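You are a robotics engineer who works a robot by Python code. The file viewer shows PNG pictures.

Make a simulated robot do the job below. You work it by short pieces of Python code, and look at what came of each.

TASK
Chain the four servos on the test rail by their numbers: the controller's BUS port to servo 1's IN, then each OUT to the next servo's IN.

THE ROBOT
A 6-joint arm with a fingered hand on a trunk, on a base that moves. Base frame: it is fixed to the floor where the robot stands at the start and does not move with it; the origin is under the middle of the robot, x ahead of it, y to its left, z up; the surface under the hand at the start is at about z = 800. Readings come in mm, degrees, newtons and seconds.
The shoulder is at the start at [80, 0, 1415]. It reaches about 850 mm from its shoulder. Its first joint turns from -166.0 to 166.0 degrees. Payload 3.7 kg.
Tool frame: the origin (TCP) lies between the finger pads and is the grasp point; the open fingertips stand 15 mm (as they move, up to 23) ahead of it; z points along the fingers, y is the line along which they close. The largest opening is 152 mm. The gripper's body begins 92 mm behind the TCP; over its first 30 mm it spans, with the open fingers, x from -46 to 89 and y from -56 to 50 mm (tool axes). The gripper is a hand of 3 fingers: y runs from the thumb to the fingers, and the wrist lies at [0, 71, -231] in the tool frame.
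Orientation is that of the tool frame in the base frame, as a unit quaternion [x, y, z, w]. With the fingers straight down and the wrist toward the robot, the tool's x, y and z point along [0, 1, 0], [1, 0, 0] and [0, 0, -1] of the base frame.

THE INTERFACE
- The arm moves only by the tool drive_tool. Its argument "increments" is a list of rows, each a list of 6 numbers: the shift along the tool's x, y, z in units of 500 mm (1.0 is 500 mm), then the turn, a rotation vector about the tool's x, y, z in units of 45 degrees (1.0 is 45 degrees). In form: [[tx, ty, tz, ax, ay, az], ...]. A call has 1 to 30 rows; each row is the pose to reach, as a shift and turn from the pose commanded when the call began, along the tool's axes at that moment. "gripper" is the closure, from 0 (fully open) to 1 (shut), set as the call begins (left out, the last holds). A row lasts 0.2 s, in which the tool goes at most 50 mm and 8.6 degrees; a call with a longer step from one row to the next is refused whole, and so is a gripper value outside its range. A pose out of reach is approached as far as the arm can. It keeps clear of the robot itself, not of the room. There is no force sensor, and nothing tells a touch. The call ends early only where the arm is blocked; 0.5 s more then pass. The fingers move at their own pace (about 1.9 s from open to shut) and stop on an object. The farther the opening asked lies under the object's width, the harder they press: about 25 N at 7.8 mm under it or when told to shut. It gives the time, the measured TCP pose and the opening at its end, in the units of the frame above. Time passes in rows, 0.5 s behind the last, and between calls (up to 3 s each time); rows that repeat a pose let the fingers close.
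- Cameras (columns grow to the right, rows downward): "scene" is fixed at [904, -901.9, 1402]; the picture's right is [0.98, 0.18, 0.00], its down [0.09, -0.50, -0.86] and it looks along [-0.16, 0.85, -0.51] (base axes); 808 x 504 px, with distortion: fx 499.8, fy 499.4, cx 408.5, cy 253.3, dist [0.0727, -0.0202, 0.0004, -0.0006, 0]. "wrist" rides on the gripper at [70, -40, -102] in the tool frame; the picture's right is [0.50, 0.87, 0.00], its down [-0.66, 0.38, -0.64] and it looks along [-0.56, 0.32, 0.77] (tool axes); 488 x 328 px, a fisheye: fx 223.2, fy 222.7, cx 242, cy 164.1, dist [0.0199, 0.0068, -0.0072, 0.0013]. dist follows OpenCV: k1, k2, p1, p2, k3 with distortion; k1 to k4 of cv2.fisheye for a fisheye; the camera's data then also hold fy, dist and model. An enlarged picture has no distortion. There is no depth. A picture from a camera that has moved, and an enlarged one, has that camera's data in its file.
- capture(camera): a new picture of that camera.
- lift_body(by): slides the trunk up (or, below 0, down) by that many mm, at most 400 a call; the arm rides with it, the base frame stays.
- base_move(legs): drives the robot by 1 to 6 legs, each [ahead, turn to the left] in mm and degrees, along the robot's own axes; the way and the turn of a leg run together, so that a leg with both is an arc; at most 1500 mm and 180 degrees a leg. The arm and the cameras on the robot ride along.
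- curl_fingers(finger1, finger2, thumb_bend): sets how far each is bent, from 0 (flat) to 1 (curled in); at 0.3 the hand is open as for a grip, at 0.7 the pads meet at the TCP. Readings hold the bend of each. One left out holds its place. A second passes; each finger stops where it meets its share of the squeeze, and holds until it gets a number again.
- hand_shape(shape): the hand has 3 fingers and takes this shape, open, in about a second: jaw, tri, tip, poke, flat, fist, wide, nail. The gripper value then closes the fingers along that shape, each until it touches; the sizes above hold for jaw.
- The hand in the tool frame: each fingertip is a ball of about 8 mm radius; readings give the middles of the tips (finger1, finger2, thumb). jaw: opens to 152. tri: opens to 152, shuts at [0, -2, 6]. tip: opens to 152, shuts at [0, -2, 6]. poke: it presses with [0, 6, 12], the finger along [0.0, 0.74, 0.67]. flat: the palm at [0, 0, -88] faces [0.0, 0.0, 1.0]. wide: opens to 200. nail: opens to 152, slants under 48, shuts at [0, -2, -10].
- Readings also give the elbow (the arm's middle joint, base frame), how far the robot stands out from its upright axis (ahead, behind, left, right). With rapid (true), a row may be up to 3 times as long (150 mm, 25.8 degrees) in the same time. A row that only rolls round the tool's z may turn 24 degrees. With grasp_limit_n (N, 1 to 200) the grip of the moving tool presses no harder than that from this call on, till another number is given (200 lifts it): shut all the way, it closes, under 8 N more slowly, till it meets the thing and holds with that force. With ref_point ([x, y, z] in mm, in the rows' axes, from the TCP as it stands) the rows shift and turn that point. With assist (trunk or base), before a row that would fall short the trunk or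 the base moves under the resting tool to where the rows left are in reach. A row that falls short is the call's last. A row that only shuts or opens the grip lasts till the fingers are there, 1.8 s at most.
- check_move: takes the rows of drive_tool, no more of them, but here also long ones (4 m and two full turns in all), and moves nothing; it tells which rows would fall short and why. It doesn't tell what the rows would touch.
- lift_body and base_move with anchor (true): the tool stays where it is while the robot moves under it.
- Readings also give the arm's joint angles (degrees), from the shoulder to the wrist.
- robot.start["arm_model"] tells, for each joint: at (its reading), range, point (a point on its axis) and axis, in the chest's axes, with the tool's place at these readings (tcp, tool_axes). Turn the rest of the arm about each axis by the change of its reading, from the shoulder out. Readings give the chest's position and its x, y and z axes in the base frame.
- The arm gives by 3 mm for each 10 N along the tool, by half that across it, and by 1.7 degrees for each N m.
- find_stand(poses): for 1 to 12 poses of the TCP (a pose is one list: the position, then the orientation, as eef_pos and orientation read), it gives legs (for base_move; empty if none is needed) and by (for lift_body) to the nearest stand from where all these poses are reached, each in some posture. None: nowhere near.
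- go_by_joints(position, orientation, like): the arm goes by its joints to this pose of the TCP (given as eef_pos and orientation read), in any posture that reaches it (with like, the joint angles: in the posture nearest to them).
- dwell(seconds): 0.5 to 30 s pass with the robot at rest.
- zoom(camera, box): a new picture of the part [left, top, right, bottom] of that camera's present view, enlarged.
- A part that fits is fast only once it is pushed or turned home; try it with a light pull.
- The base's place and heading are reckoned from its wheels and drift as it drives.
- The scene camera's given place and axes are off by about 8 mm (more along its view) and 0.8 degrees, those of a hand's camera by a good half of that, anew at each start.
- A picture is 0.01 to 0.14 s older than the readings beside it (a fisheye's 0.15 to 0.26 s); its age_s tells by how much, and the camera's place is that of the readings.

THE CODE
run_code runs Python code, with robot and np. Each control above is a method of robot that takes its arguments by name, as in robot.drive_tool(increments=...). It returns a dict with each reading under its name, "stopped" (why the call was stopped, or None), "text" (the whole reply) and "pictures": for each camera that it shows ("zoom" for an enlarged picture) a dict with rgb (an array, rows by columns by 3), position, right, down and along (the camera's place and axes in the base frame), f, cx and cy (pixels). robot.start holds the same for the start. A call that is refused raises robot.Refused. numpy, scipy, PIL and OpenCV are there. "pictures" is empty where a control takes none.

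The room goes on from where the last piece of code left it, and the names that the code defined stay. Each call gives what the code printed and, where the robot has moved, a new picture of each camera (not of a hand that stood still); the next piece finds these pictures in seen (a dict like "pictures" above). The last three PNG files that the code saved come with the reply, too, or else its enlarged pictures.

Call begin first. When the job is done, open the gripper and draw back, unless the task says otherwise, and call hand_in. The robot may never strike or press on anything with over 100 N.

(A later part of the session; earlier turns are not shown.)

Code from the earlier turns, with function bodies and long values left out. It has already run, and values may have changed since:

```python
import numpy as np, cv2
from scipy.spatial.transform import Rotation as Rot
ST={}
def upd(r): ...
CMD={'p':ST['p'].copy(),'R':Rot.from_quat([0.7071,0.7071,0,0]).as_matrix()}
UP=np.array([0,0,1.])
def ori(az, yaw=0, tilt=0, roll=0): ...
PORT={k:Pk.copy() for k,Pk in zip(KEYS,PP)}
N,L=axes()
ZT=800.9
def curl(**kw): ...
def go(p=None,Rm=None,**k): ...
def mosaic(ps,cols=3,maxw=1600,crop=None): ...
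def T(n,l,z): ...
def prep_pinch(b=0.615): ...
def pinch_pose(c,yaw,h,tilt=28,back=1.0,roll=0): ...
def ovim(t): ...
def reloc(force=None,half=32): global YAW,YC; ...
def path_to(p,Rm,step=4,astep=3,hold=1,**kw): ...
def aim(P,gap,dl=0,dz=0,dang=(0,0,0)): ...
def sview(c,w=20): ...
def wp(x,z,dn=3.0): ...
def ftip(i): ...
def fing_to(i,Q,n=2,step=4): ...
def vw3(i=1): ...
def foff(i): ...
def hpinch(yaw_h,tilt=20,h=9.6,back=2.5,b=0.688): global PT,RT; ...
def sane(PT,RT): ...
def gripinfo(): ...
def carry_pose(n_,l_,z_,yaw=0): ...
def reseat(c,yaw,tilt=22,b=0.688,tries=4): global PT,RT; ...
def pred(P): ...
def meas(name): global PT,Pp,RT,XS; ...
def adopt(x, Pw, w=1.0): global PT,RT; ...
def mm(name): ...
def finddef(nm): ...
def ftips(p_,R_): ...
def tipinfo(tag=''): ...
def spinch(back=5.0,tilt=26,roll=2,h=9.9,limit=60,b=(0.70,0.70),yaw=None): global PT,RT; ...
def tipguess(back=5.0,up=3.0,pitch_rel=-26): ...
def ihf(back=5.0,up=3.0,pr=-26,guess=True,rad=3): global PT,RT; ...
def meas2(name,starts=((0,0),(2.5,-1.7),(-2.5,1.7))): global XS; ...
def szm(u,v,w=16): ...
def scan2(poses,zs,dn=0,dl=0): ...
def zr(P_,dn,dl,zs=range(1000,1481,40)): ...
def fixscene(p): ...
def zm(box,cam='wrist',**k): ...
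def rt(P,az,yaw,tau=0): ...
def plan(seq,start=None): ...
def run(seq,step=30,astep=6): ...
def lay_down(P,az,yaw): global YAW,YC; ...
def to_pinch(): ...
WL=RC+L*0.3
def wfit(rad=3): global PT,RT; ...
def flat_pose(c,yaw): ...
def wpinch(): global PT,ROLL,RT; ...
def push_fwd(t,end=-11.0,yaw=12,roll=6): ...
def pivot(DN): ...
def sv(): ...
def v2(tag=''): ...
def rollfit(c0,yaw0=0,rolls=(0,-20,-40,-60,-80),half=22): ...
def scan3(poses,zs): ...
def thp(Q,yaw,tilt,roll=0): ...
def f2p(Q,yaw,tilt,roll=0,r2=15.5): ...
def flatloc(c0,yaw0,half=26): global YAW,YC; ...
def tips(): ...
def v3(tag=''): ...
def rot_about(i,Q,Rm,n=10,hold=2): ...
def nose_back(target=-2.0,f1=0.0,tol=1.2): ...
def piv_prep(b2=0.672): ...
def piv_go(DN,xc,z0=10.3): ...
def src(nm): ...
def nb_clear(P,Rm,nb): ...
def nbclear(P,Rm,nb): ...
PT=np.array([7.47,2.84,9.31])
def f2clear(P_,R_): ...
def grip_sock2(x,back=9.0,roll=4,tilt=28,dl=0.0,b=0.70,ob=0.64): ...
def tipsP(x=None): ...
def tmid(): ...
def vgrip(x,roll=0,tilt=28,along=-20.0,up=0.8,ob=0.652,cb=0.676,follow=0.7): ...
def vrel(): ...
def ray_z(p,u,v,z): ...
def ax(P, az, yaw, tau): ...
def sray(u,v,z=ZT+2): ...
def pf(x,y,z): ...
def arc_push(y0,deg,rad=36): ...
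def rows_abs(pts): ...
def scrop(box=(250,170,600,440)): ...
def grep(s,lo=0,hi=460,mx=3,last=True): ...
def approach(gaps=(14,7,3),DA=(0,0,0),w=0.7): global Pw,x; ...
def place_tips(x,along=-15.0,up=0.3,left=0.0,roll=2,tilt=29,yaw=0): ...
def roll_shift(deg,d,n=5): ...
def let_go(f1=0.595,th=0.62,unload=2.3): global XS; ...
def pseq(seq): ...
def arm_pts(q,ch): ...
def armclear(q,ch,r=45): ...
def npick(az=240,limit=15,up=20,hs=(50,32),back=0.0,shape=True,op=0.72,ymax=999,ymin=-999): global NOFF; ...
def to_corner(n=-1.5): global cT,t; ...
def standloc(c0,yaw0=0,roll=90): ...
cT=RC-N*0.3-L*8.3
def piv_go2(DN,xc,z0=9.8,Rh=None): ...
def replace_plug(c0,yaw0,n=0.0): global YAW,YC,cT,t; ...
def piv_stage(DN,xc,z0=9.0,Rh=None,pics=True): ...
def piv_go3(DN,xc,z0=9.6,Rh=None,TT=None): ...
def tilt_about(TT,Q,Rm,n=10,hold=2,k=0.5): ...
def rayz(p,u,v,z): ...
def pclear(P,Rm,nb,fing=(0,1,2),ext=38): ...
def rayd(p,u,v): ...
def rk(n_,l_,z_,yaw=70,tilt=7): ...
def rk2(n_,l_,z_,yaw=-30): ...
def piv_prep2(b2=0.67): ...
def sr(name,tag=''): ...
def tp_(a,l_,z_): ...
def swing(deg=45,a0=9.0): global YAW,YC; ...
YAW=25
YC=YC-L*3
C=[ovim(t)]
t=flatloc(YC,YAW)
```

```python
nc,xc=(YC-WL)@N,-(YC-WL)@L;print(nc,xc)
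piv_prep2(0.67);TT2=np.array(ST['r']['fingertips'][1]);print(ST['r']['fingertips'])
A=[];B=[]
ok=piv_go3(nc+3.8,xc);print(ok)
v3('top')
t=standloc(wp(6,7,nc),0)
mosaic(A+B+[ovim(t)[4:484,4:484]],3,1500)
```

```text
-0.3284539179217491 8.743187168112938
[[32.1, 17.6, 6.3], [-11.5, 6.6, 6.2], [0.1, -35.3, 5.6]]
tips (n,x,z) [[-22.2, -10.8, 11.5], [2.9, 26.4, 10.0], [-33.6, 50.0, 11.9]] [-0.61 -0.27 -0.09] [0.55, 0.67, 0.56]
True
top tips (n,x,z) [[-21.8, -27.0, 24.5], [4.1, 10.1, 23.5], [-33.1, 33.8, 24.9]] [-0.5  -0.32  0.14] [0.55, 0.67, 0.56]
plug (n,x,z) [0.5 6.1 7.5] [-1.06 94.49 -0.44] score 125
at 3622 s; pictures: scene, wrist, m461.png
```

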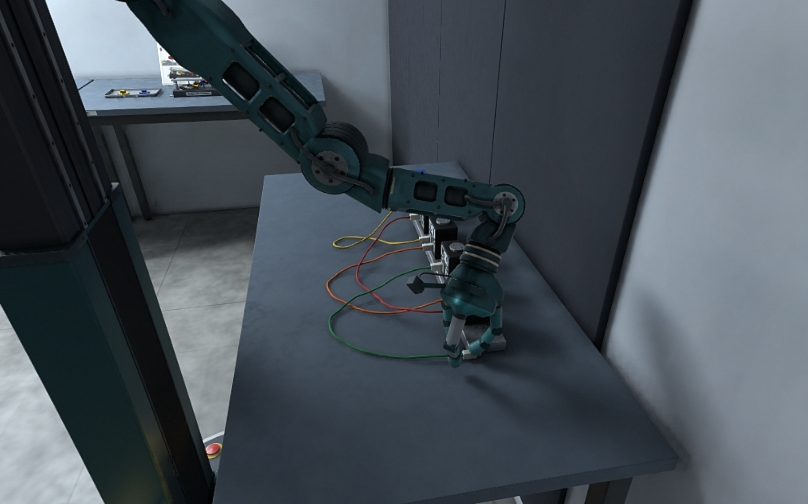

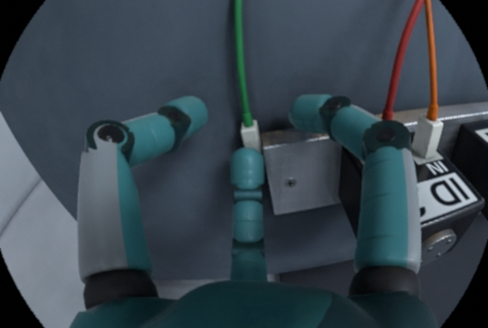

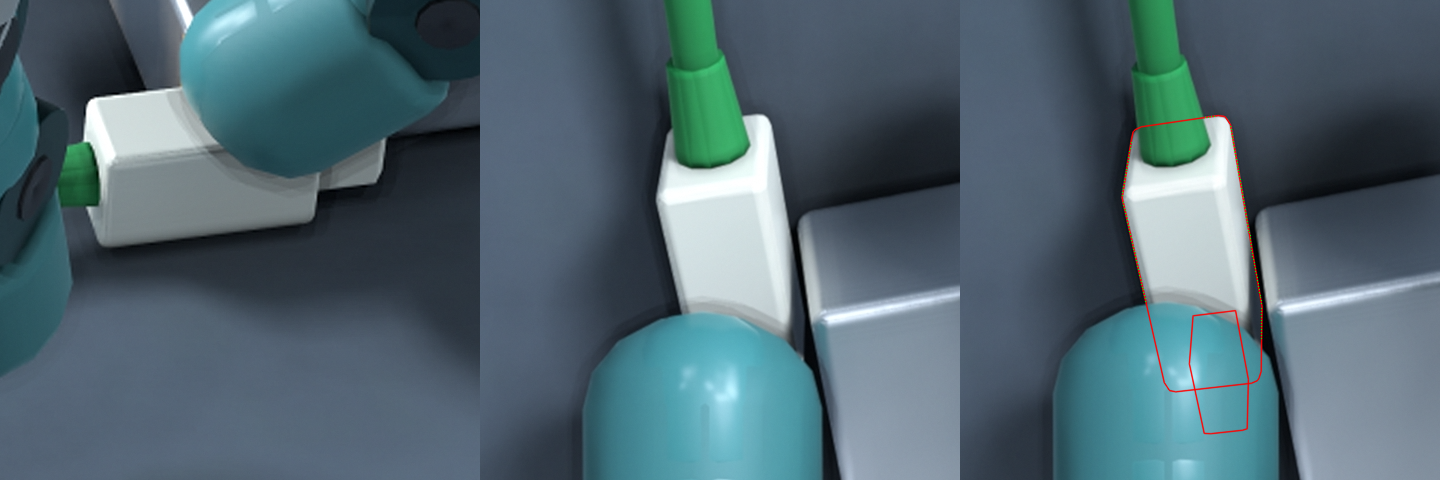

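```python
A=[];B=[]
upd(robot.drive_tool(increments=[[0]*6],grasp_limit_n=60))
curl(finger1=0.615,thumb_bend=0.63);upd(robot.dwell(seconds=0.8));tips()
tilt_about(TT2,wp(9.0,21.6,4.2),ori(150,-10,1),n=4);tilt_about(TT2,wp(9.0,21.6,2.0),ori(150,-10,2),n=4);upd(robot.dwell(seconds=0.5));v3('drag');t=standloc(t[1],0)
tilt_about(TT2,wp(9.2,22.2,3.4),ori(150,-8,10),n=8);upd(robot.dwell(seconds=0.5));tips();t=standloc(t[1],0)
tilt_about(TT2,wp(9.0,22.2,4.6),ori(150,-5,19),n=8);upd(robot.dwell(seconds=0.5));v3('t19');t=standloc(t[1],0)
mosaic(A+B,2,1000)
```

```text
tips [[21.4, 12.5, 6.3], [-11.9, 7.2, 5.6], [-0.1, -21.4, 5.9]] [0.61, 0.67, 0.63]
tips (n,x,z) [[-17.2, -16.0, 24.2], [4.1, 10.1, 23.5], [-23.8, 23.6, 24.3]] [-0.5  -0.32  0.14] [0.61, 0.67, 0.63]
drag tips (n,x,z) [[-19.8, -15.7, 21.6], [3.4, 11.1, 23.9], [-25.1, 24.0, 22.0]] [-1.   -0.81  0.97] [0.61, 0.67, 0.63]
plug (n,x,z) [-0.1  6.   6.8] [-0.79 89.59  0.64] score 103
tips (n,x,z) [[-18.4, -15.9, 18.3], [4.2, 8.5, 23.8], [-22.4, 24.0, 19.0]] [-0.45 -0.14  1.18] [0.61, 0.67, 0.63]
plug (n,x,z) [-0.2  6.3  6.6] [-0.86 90.87  0.11] score 132
t19 tips (n,x,z) [[-16.3, -13.9, 12.8], [5.7, 9.5, 23.0], [-18.4, 26.2, 13.7]] [ 0.93 -0.77 -0.35] [0.61, 0.68, 0.63]
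plug (n,x,z) [-0.   6.2  7.4] [-1.18 91.66 -0.06] score 133
at 3634 s; pictures: scene, wrist, m462.png
```

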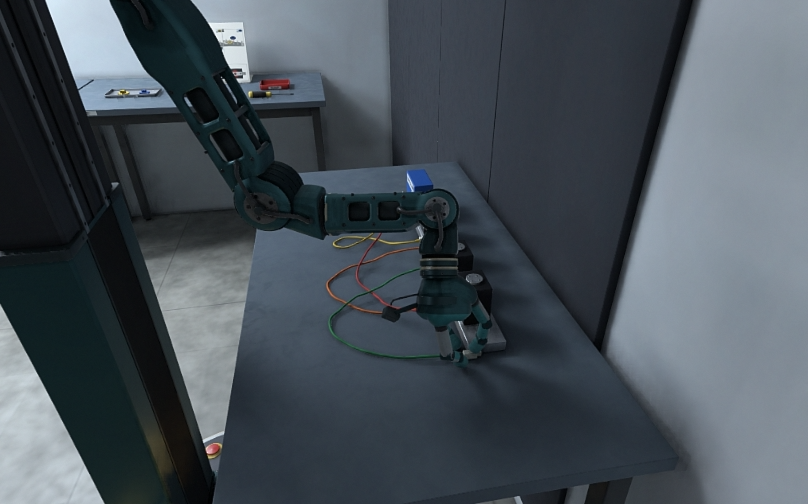

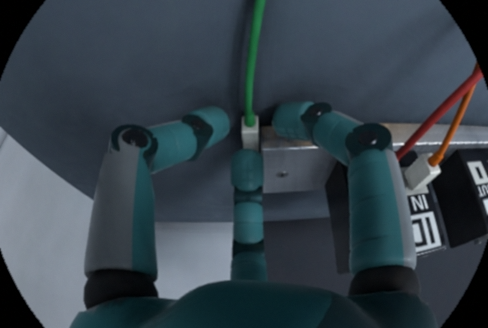

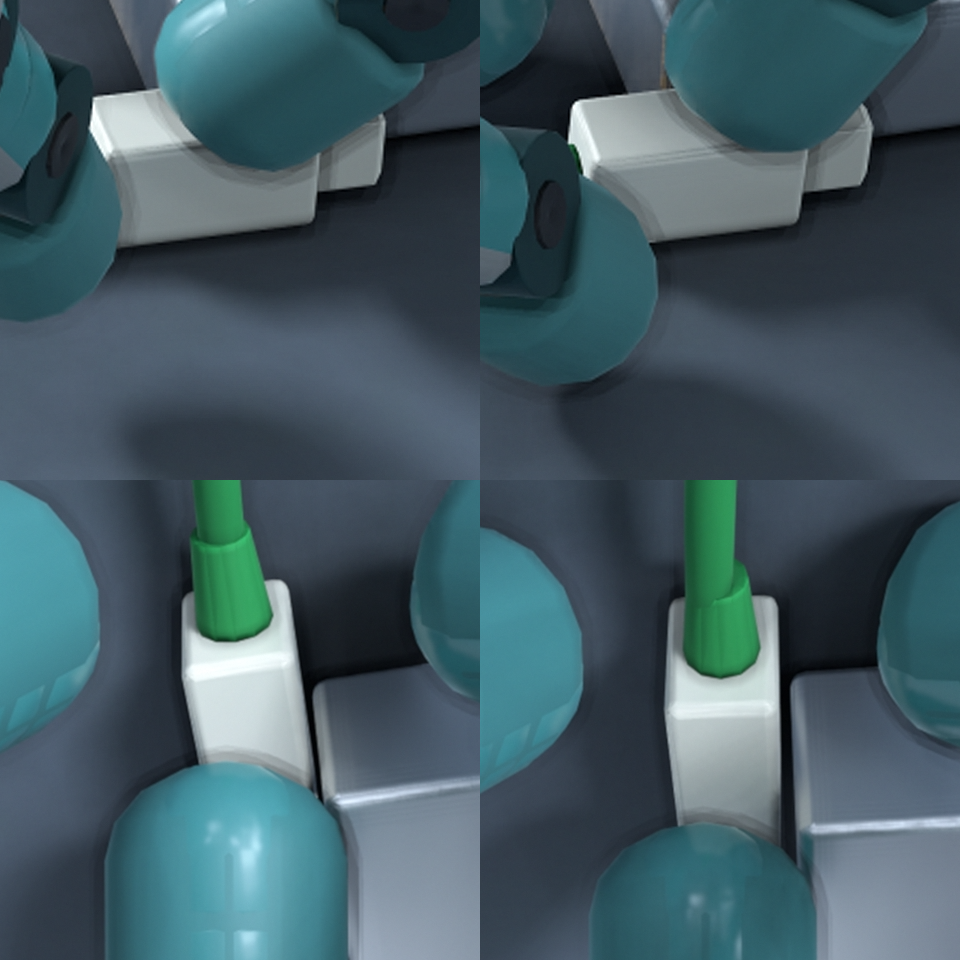

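```python
A=[];B=[]
R_=CMD['R'].copy()
path_to(CMD['p']-UP*1.8+L*0.7,R_,step=0.9,hold=1)
path_to(CMD['p']-N*3.5,R_,step=0.9,hold=2);upd(robot.dwell(seconds=0.5));v3('drag');t=standloc(t[1],0)
mosaic(A+B,2,1000)
```

```text
drag tips (n,x,z) [[-20.1, -15.4, 10.8], [7.5, 9.1, 21.5], [-22.3, 24.7, 11.7]] [ 0.61  0.04 -0.55] [0.61, 0.64, 0.63]
plug (n,x,z) [0.6 6.5 6.8] [-1.32 89.85  2.97] score 106
at 3637 s; pictures: scene, wrist, m463.png
```

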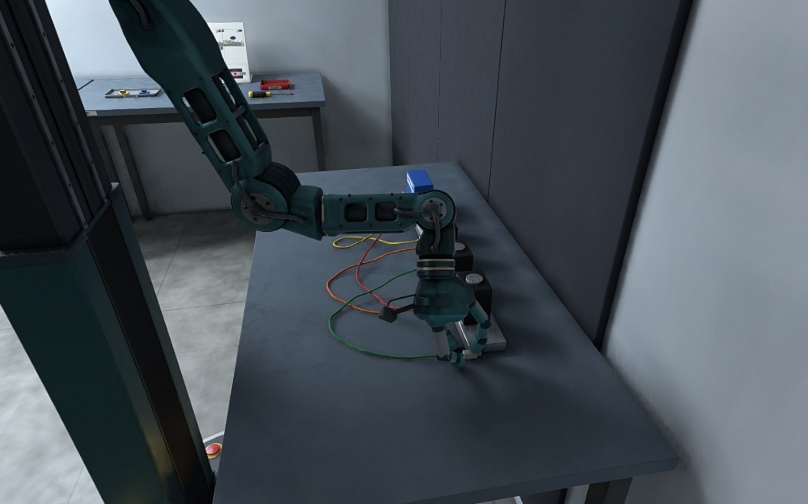

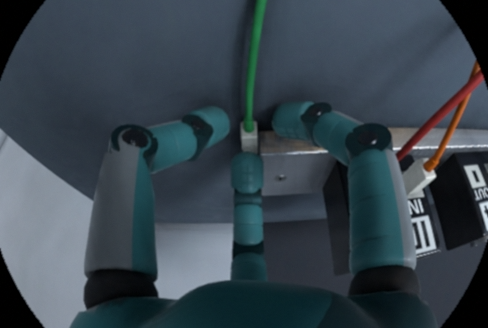

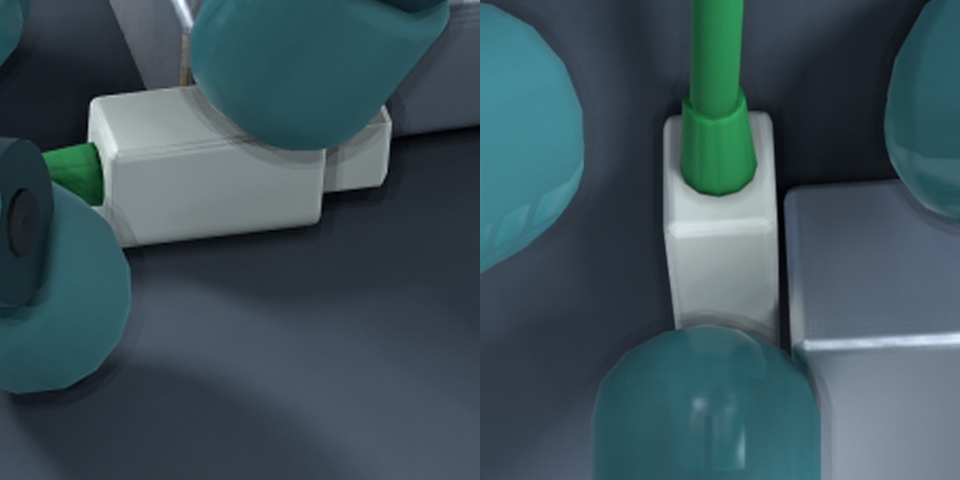

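```python
A=[];B=[]
path_to(CMD['p']+N*3.5+UP*0.5,R_,step=1.2,hold=1);path_to(CMD['p']+UP*1.2,R_,step=0.9,hold=1);upd(robot.dwell(seconds=0.5));tips()
tilt_about(TT2,wp(8.8,22.0,7.0),ori(150,-3,28),n=8);upd(robot.dwell(seconds=0.5));v3('t28');t=standloc(t[1],0)
curl(finger1=0.64,thumb_bend=0.66);upd(robot.dwell(seconds=0.5));v3('closer');t=standloc(t[1],0)
mosaic(A+B,2,1000)
```

```text
tips (n,x,z) [[-18.5, -15.9, 12.4], [4.6, 7.9, 21.2], [-20.7, 24.2, 13.3]] [-1.31  0.49 -0.65] [0.61, 0.67, 0.63]
t28 tips (n,x,z) [[-14.4, -14.9, 9.7], [7.9, 8.1, 22.1], [-15.3, 25.2, 10.6]] [-0.76  1.16 -0.68] [0.61, 0.67, 0.63]
plug (n,x,z) [-1.1  9.1  3. ] [ -1.31 110.84   2.77] score 51
tips [[18.4, 9.5, 6.2], [-12.5, 7.1, 6.3], [-0.7, -15.7, 7.4]] [0.64, 0.67, 0.66]
closer tips (n,x,z) [[-13.7, -10.7, 10.2], [7.9, 8.1, 22.1], [-11.3, 20.8, 10.9]] [-0.76  1.16 -0.68] [0.64, 0.67, 0.66]
plug (n,x,z) [-0.9  7.4  3.5] [ -1.78 111.33   2.29] score 91
at 3644 s; pictures: scene, wrist, m464.png
```

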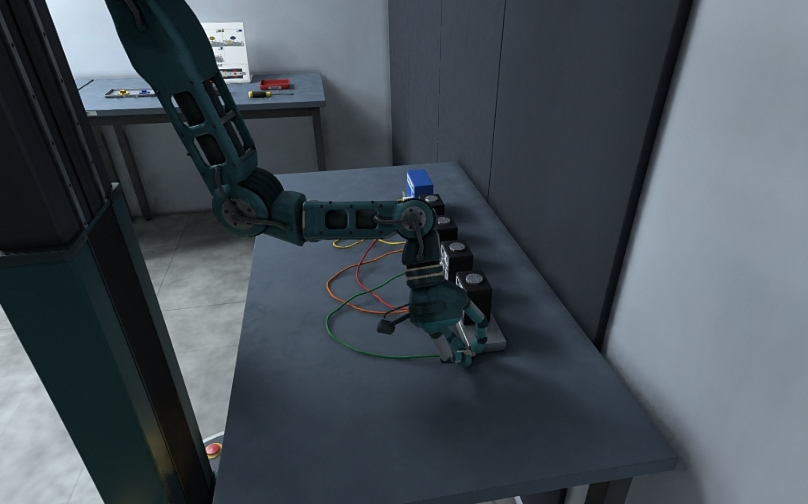

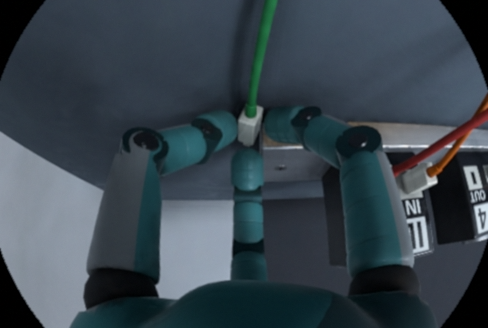

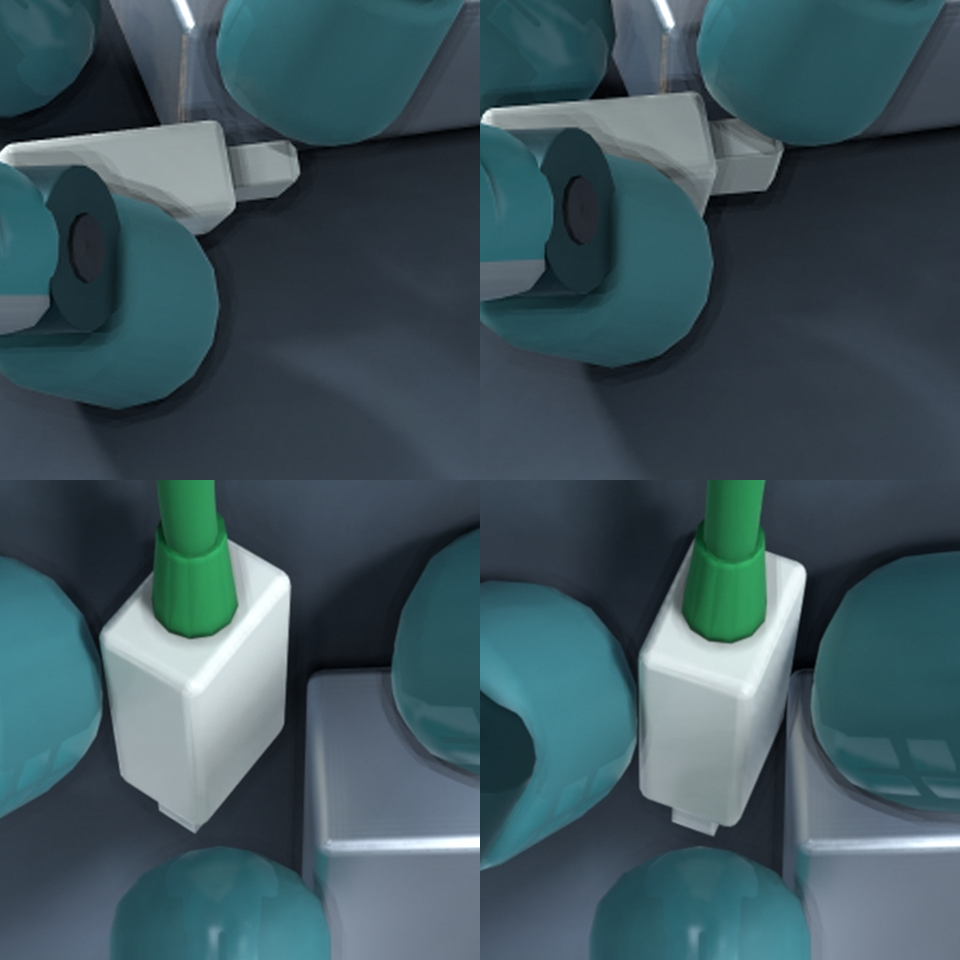

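```python
A=[];B=[]
curl(thumb_bend=0.672);upd(robot.dwell(seconds=0.5));v3('a');t=standloc(wp(7.5,7,-8),0)
path_to(CMD['p']-N*5.0,CMD['R'],step=1.2,hold=2);upd(robot.dwell(seconds=0.5));v3('b');t=standloc(t[1],0)
mosaic(A+B,2,1000)
```

```text
tips [[18.4, 9.5, 6.2], [-12.5, 7.1, 6.3], [0.1, -14.5, 7.6]] [0.64, 0.67, 0.67]
a tips (n,x,z) [[-13.7, -10.7, 10.2], [7.9, 8.1, 22.1], [-11.3, 19.4, 10.7]] [-0.76  1.16 -0.68] [0.64, 0.67, 0.67]
plug (n,x,z) [-8.   6.1  7.5] [ -4.37 103.04   0.22] score 135
b tips (n,x,z) [[-18.3, -9.9, 10.7], [3.3, 8.9, 22.6], [-15.9, 20.2, 11.2]] [-0.39  0.3  -0.18] [0.64, 0.67, 0.67]
plug (n,x,z) [-8.4  6.3  7.3] [ -4.18 103.91   0.08] score 118
at 3648 s; pictures: scene, wrist, m465.png
```

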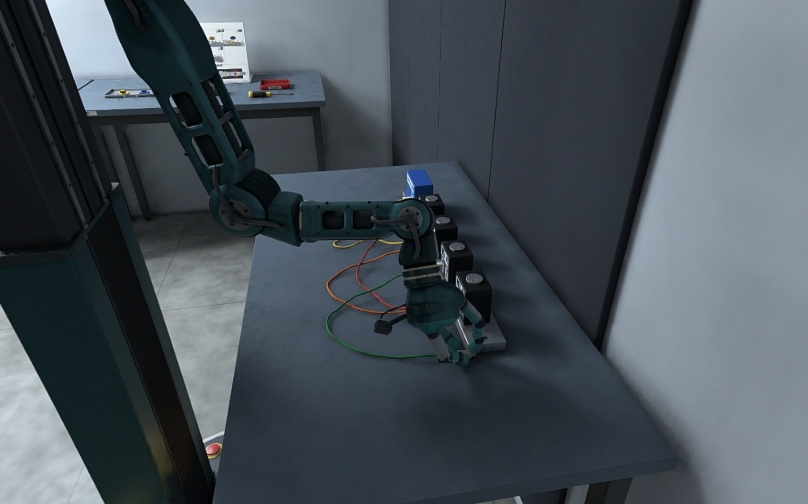

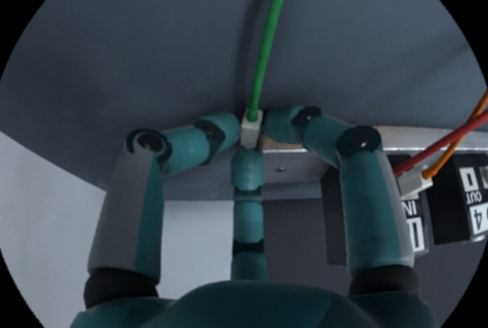

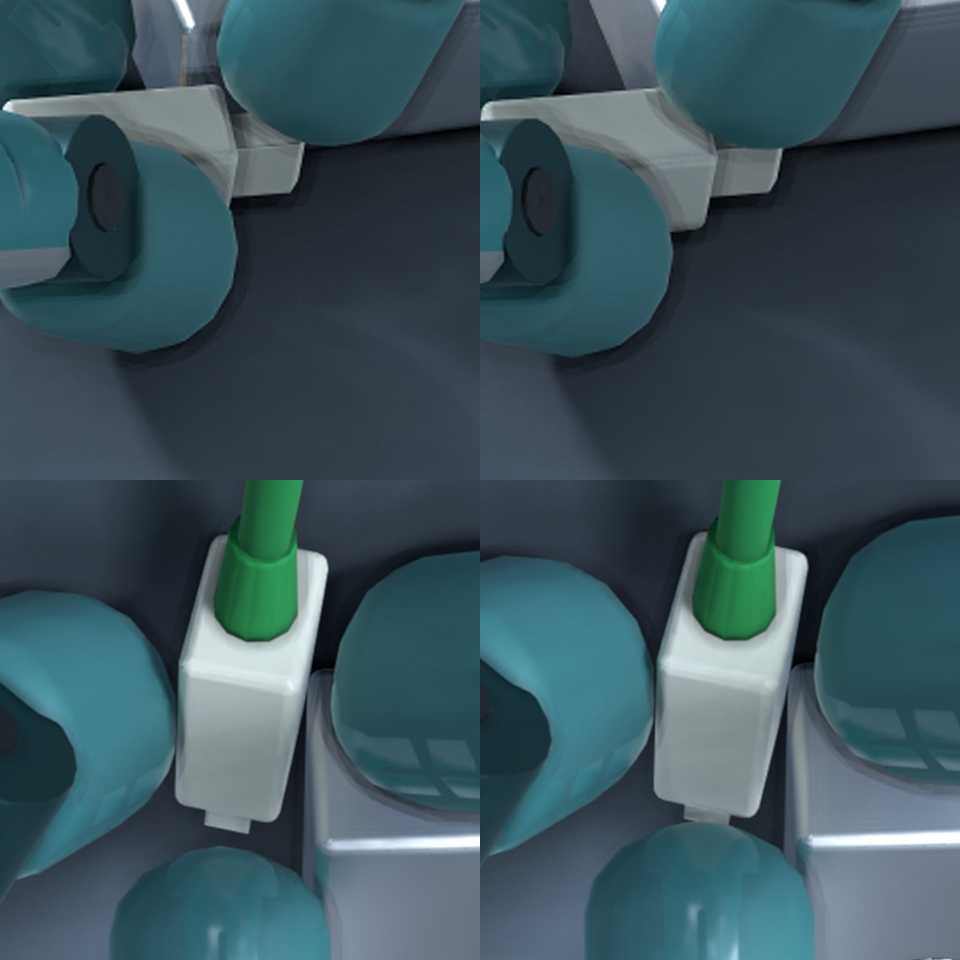

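```python
A=[];B=[]
path_to(CMD['p']-N*1.3-L*0.8-UP*0.5,CMD['R'],step=1.2,hold=2)
curl(finger1=0.655,thumb_bend=0.69);upd(robot.dwell(seconds=0.5));tipinfo('a');v3('a')
curl(finger1=0.685,thumb_bend=0.70);upd(robot.dwell(seconds=0.5));tipinfo('b')
curl(finger2=0.0);upd(robot.dwell(seconds=1.0));tipinfo('f2 open');v3('c')
mosaic(A+B,2,1000)
```

```text
tips [[15.3, 8.7, 5.8], [-12.5, 7.1, 6.3], [-0.3, -10.3, 6.4]] [0.65, 0.67, 0.68]
a [15.3  8.6  7.4] [  0.2 -11.4   8.1] [0.65, 0.67, 0.7] d 25.1 roll -1.6 yaw 3.8 z [np.float64(9.9), np.float64(10.6)] [-0.1  -1.73 -0.48]
a tips (n,x,z) [[-16.9, -4.6, 9.9], [2.3, 11.7, 21.8], [-15.2, 20.4, 10.6]] [-0.1  -1.73 -0.48] [0.65, 0.67, 0.7]
tips [[13.8, 7.5, 8.7], [-12.5, 7.1, 6.3], [-0.5, -7.8, 5.5]] [0.65, 0.67, 0.69]
b [13.8  7.5  8.7] [-0.5 -7.8  5.5] [0.65, 0.67, 0.7] d 21.2 roll -13.5 yaw 4.3 z [np.float64(9.6), np.float64(14.6)] [-0.21 -2.01  0.02]
tips [[13.8, 7.6, 7.0], [-61.2, 35.0, 9.9], [0.4, -8.6, 4.5]] [0.65, 0.37, 0.69]
f2 open [13.8  7.6  7. ] [-1.1 -6.5  6.7] [0.65, 0.32, 0.71] d 20.5 roll -8.2 yaw 11.2 z [np.float64(10.5), np.float64(13.4)] [-0.29 -0.58 -0.68]
c tips (n,x,z) [[-16.7, -4.1, 10.5], [60.9, 14.8, 52.4], [-12.7, 15.8, 13.4]] [-0.29 -0.58 -0.68] [0.65, 0.32, 0.71]
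at 3654 s; pictures: scene, wrist, m466.png
```

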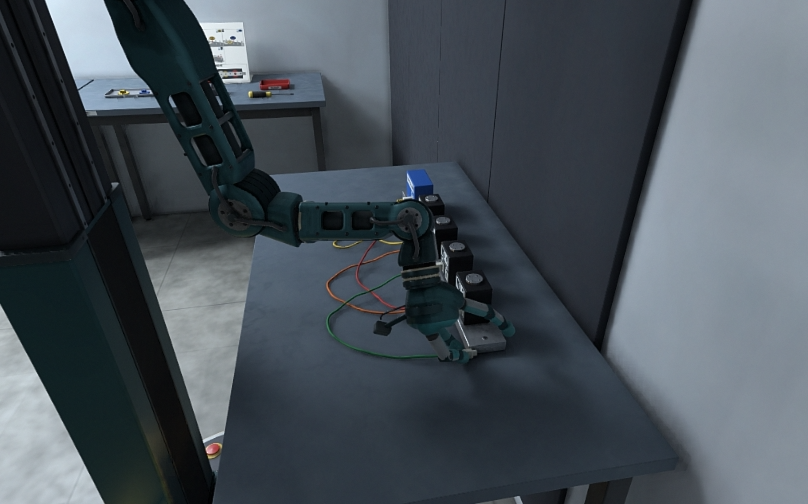

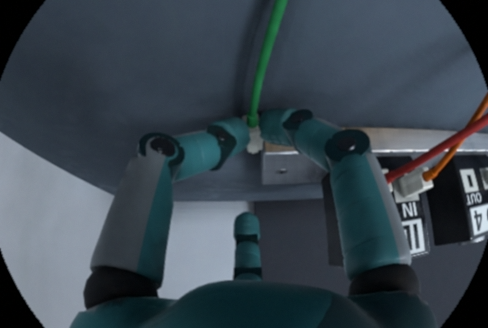

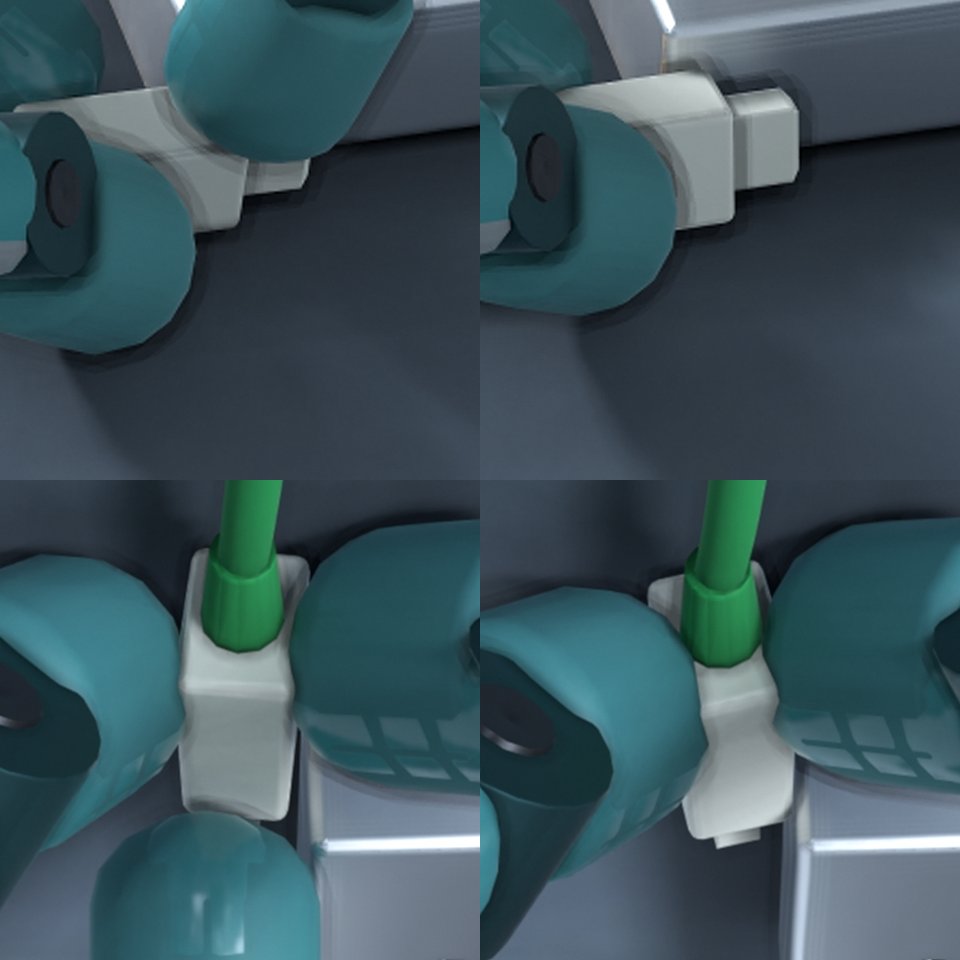

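```python
path_to(CMD['p']-N*12+UP*4-L*2,CMD['R'],step=3,hold=1)
path_to(CMD['p']-N*18+UP*4,CMD['R'],step=4,hold=2);upd(robot.dwell(seconds=1.2));tipinfo('back')
ROLL=90
t=ihf(8.0,3.5,pr=-28)
c=ST['p']+ST['R']@PT
mosaic([sview(c,12)['rgb'][14:494,164:644],ovim(t)[4:484,4:484]],cols=2,maxw=1000)
name='3OUT';Pp=PORT[name].copy()
print(np.degrees(Rot.from_matrix(aim(Pp,0)[1]@ori(150,0,28,0).T).as_rotvec())@np.c_[N,L,UP],[pclear(*aim(Pp,g),'3IN',fing=(0,),ext=60) for g in (20,3,-3,-8,-11)],[pclear(*aim(Pp,g),'1IN',fing=(2,),ext=60) for g in (20,3,-8)])
```

```text
back [14.8  8.9  7.9] [ 0.1 -6.4  5.1] [0.65, 0.32, 0.71] d 21.4 roll -13.0 yaw 5.7 z [np.float64(17.8), np.float64(22.6)] [-1.5  -0.58 -0.38]
plug [ 681.52 -563.14  818.49] [ 5.83 74.29 -1.98] score 63 [ 2.13  4.55 12.85]
tips in plug frame (along, up) [[-8.4, 3.1], [-8.6, 2.1]] [14.8  8.9  7.9] [ 0.1 -6.4  5.1]
[15.99 -0.88 -9.11] [np.float64(4.8), np.float64(4.8), np.float64(4.3), np.float64(1.8), np.float64(1.0)] [np.float64(33.5), np.float64(23.5), np.float64(19.4)]
at 3659 s; pictures: scene, wrist, m467.png
```

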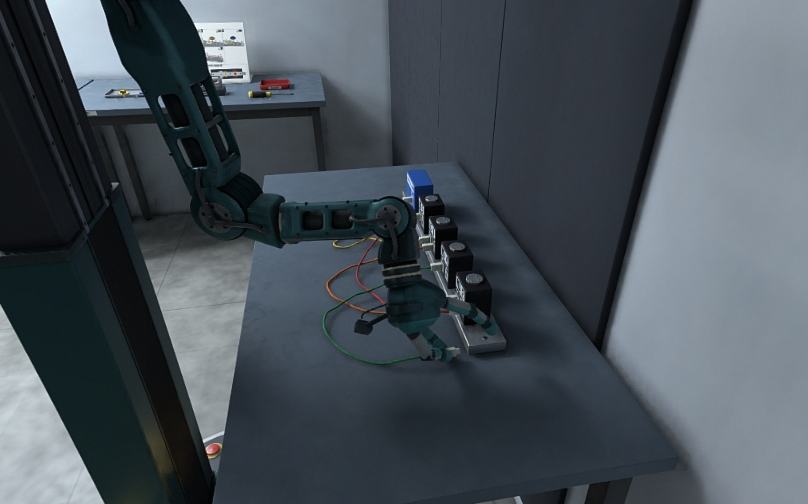

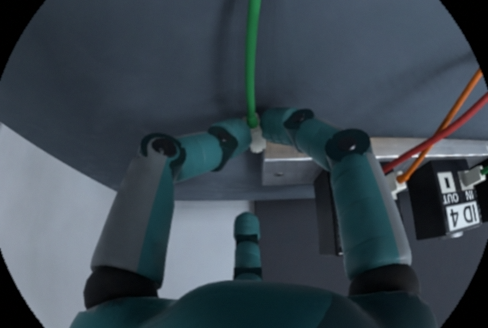

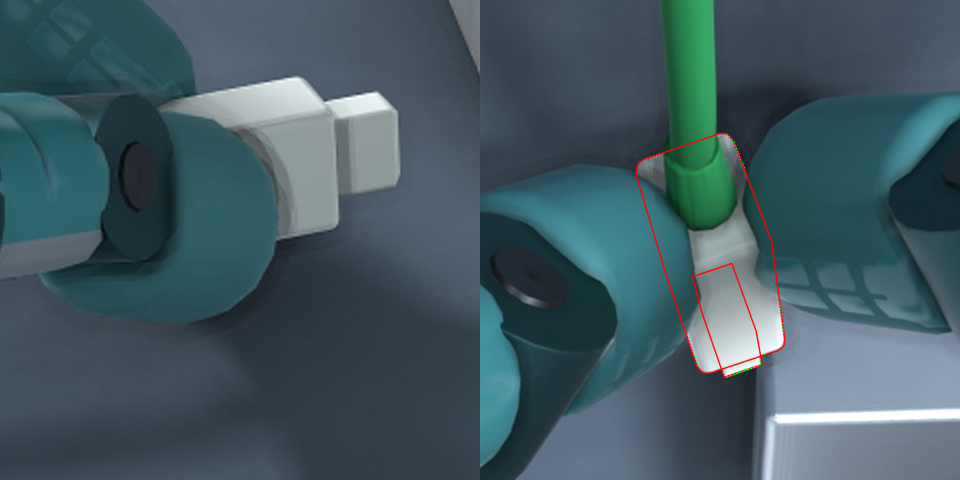

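```python
curl(finger2=0.0);upd(robot.dwell(seconds=1.5));tipinfo();print(ST['r']['fingertips'])
print([round(nbclear(*aim(Pp,g),'3IN'),1) for g in (20,3,-3,-8,-11)])
seq=[carry_pose(672,-566,845,4),carry_pose(662,-560,886,4),('c',1435),carry_pose(658,-400,890,8),carry_pose(658,-260,890,8),carry_pose(662,-150,884,4),aim(Pp,24)]
ok,s_=plan(seq);print(ok)
ok,_=plan([aim(Pp,-10)],s_)
```

```text
tips [[10.7, 7.6, 6.7], [-99.2, 57.7, -11.8], [-0.6, -2.0, 2.7]] [0.67, 0.03, 0.73]
 [9.9 6.6 5.7] [ 0.1 -8.6  6.1] [0.68, 0.03, 0.7] d 18.1 roll -0.0 yaw 0.0 z [np.float64(21.2), np.float64(21.2)] [-1.5  -0.58 -0.38]
[[9.9, 6.6, 5.7], [-99.2, 57.7, -11.8], [0.1, -8.6, 6.1]]
[np.float64(24.0), np.float64(11.3), np.float64(7.7), np.float64(5.6), np.float64(4.8)]
[ 665 -573  854] err 0.0 [ 31   6   0  97 -14 -91 -78] clear 41
[ 655 -567  895] err 0.0 [  31    5    0  107  -15 -100  -80] clear 67
chest 1435 err 0.0 [ 31   4   0 100 -14 -92 -78]
[ 652 -408  899] err 0.0 [   2   -4    0  109  -18 -101  -56] clear 46
[ 652 -268  899] err 0.0 [ -26    1    0  104  -19 -109  -29] clear 48
[ 655 -157  893] err 0.0 [ -42   12    0   88  -16 -110   -8] clear 42
[ 673 -150  855] err 0.0 [ -41   17    0   74  -15 -101   -2] clear 4
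True
[ 707 -150  855] err 0.0 [-38  22   0  65 -15 -98  -4] clear 4
at 3661 s; pictures: scene, wrist
```

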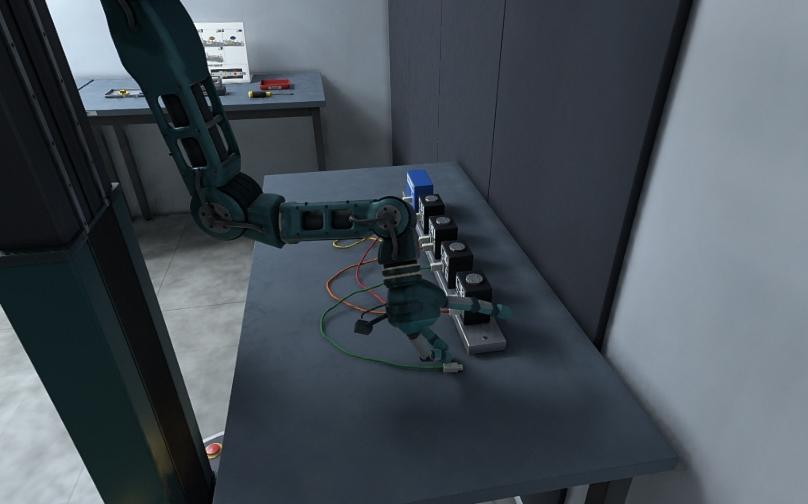

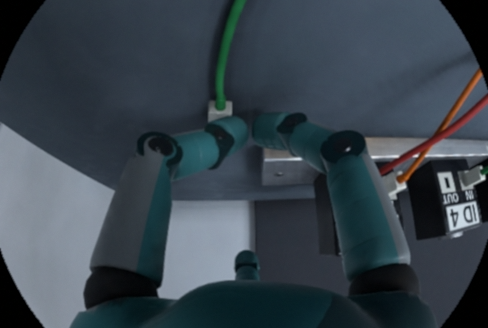

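```python
go(CMD['p']+UP*25,step=6,hold=0,quiet=True)
YC=T(676,-583,ZT+5);YAW=-5
go(*pinch_pose(YC,-5,48,tilt=12),step=8,quiet=True);prep_pinch(0.6)
t=reloc(force=0,half=36);t=flatloc(YC,YAW)
mosaic([ovim(t),scrop((280,230,560,440))],2,1300)
```

```text
tips [[24.0, 13.9, 5.6], [-99.2, 57.7, -11.8], [0.3, -27.7, 5.5]] [0.6, 0.02, 0.6]
plug [ 680.34 -584.8   805.68] [-10.31  -0.41  -1.04] 0.015 1.0
plug-RC [-39.16 -28.31   5.18] on table [-39.37 -28.29   5.5 ] [-10.27  -0.1   -0.97] score 202
at 3666 s; pictures: scene, wrist, m468.png
```

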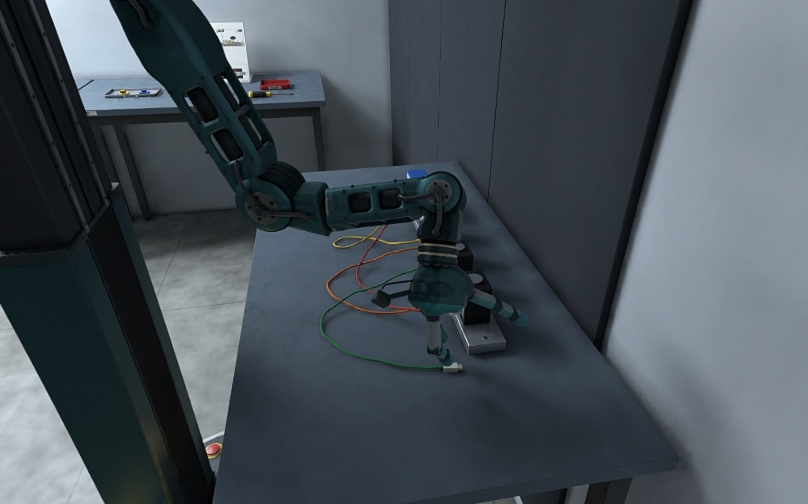

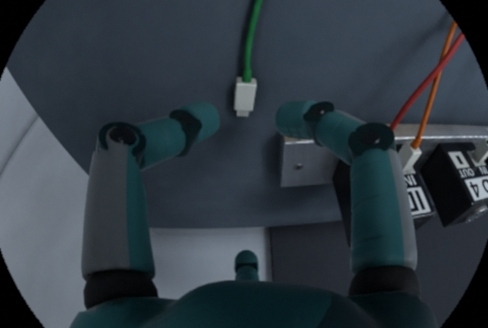

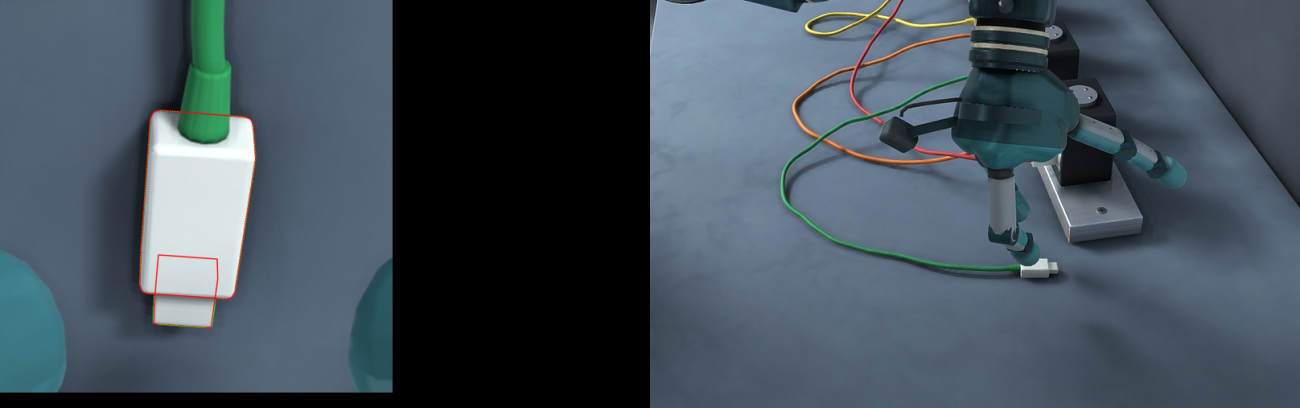

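```python
to_corner(n=-1.0)
```

```text
plug-RC [-39.23 -28.29   5.29] on table [-39.37 -28.28   5.5 ] [-10.23  -0.01  -1.09] score 201
tips [[12.8, 8.3, 5.0], [-99.2, 57.7, -11.8], [-0.5, -15.9, 6.6]] [0.67, 0.02, 0.66]
 [14.2  8.   6. ] [ -0.5 -15.9   6.6] [0.66, 0.02, 0.66] d 28.1 roll 1.2 yaw -8.5 z [np.float64(13.3), np.float64(12.7)] [-0.54  0.66  1.11]
plug-RC [-38.51 -28.42   9.13] [-12.81   6.55  -1.46] score 104
plug-RC [-24.87 -12.02   8.99] [-0.09  6.76 -1.21] score 106
(array([0.48, 1.42, 0.81]), array([ 0.14, -0.1 , -0.25]))
tips [[30.0, 17.3, 6.5], [-99.2, 57.7, -11.8], [0.0, -24.5, 6.2]] [0.56, 0.02, 0.62]
plug-RC [ 0.25 -9.34  6.14] on table [ 0.79 -9.3   5.5 ] [-2.19  0.82 -1.85] score 182
at 3677 s; pictures: scene, wrist, m469.png
```

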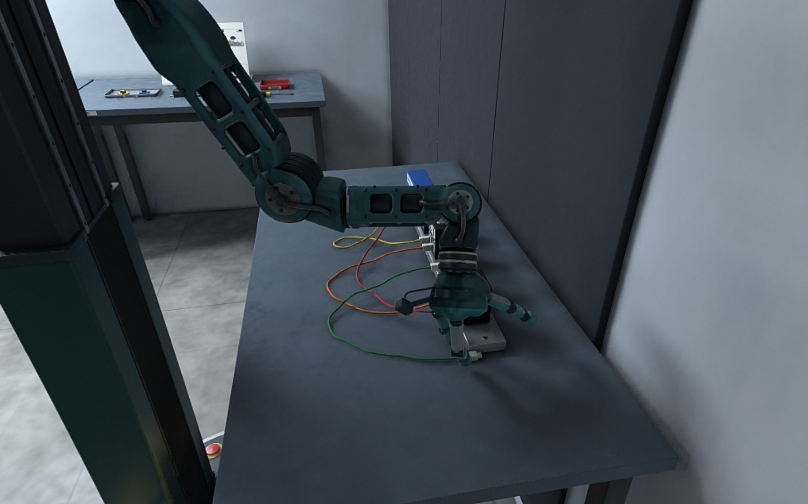

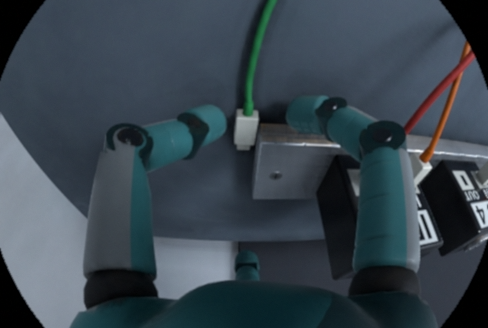

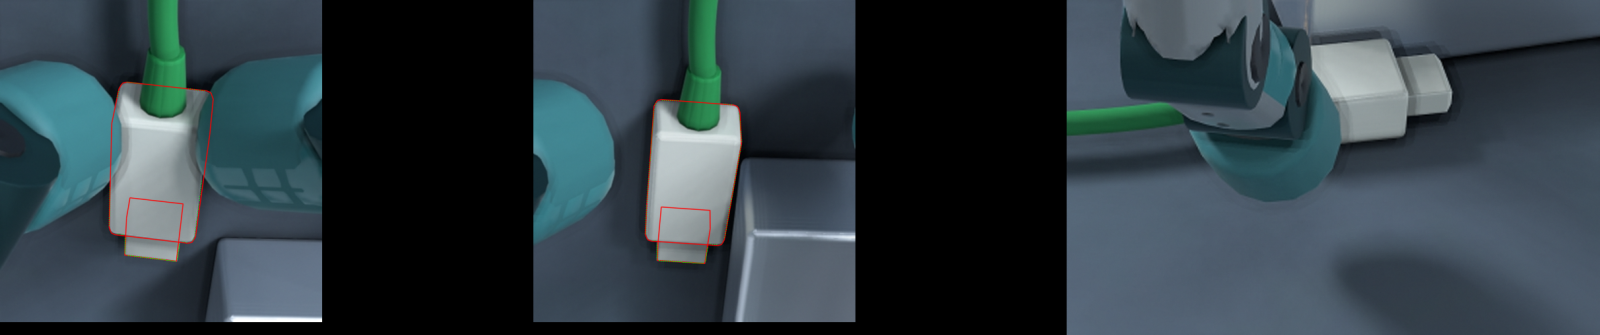

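```python
t=nose_back(-2.0,f1=0.95,tol=1.0)
t=flatloc(YC,YAW)
mosaic([ovim(t),sview(cT,20)],2,1300)
```

```text
plug-RC [ 0.92 -8.85  5.24] on table [ 0.76 -8.88  5.5 ] [-2.53  0.49 -1.33] score 200
finger at [ 0.02  0.4  -0.45] [-32.1, 17.6, 6.7]
plug-RC [-2.13 -9.02  5.14] on table [-2.39 -9.03  5.5 ] [-1.8   0.1  -1.26] score 147
plug-RC [ -1.45 -10.19   6.98] on table [ -0.53 -10.1    5.5 ] [-1.97 -1.12  0.36] score 183
at 3687 s; pictures: scene, wrist, m470.png
```

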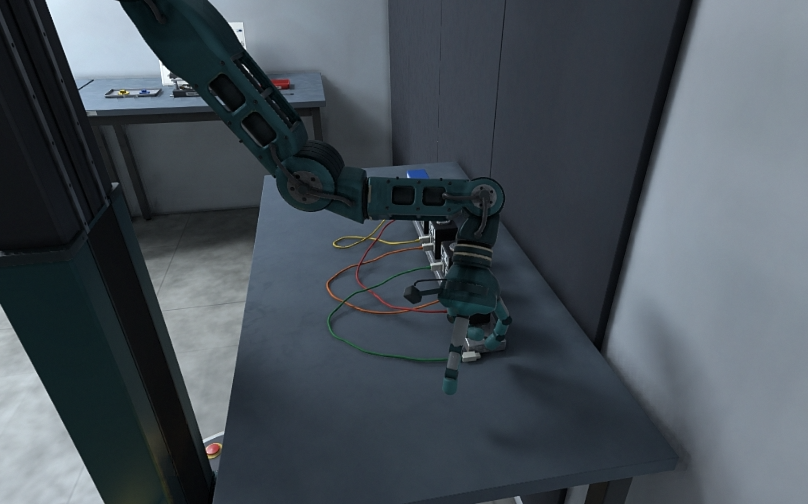

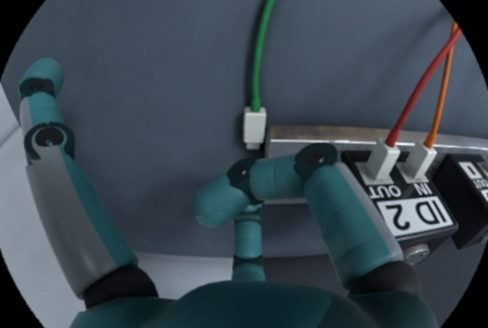

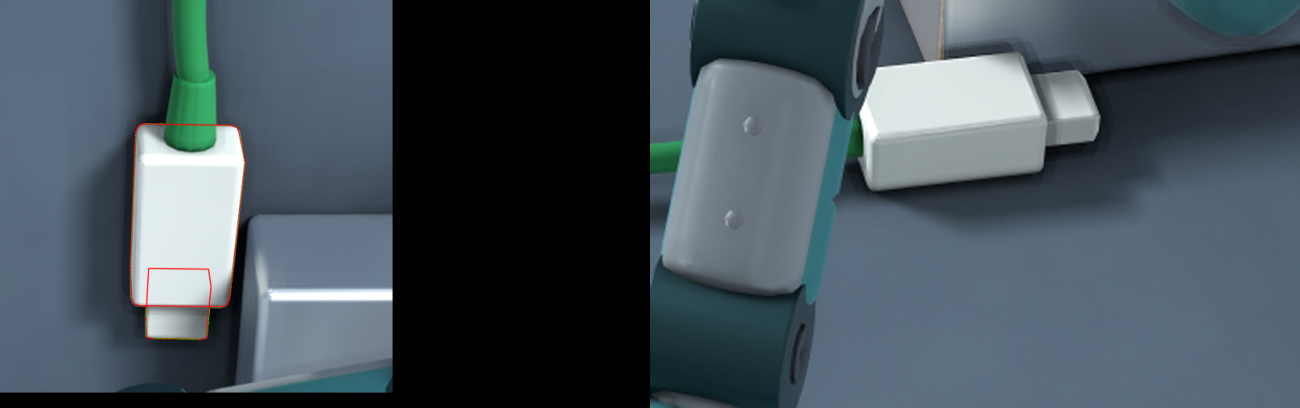

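```python
nc,xc=-1.6,9.4
piv_prep2(0.67);TT2=np.array(ST['r']['fingertips'][1]);print(ST['r']['fingertips'])
A=[];B=[]
ok=piv_go3(nc+4.2,xc);print(ok)
v3('top')
t=standloc(wp(6,7,nc),0)
mosaic(A+B+[ovim(t)[4:484,4:484]],3,1500)
```

```text
[[32.2, 19.1, 6.3], [-13.1, 7.7, 5.4], [0.8, -35.4, 5.2]]
tips (n,x,z) [[-23.2, -13.6, 11.4], [2.9, 25.2, 10.5], [-36.3, 48.0, 12.3]] [0.25 1.66 0.51] [0.55, 0.67, 0.56]
True
top tips (n,x,z) [[-24.1, -27.8, 23.4], [0.3, 11.1, 23.6], [-37.4, 33.7, 24.6]] [-0.49 -0.17  0.26] [0.55, 0.67, 0.56]
plug (n,x,z) [-0.8  5.1  7.3] [-0.86 89.64 -0.31] score 72
at 3700 s; pictures: scene, wrist, m471.png
```

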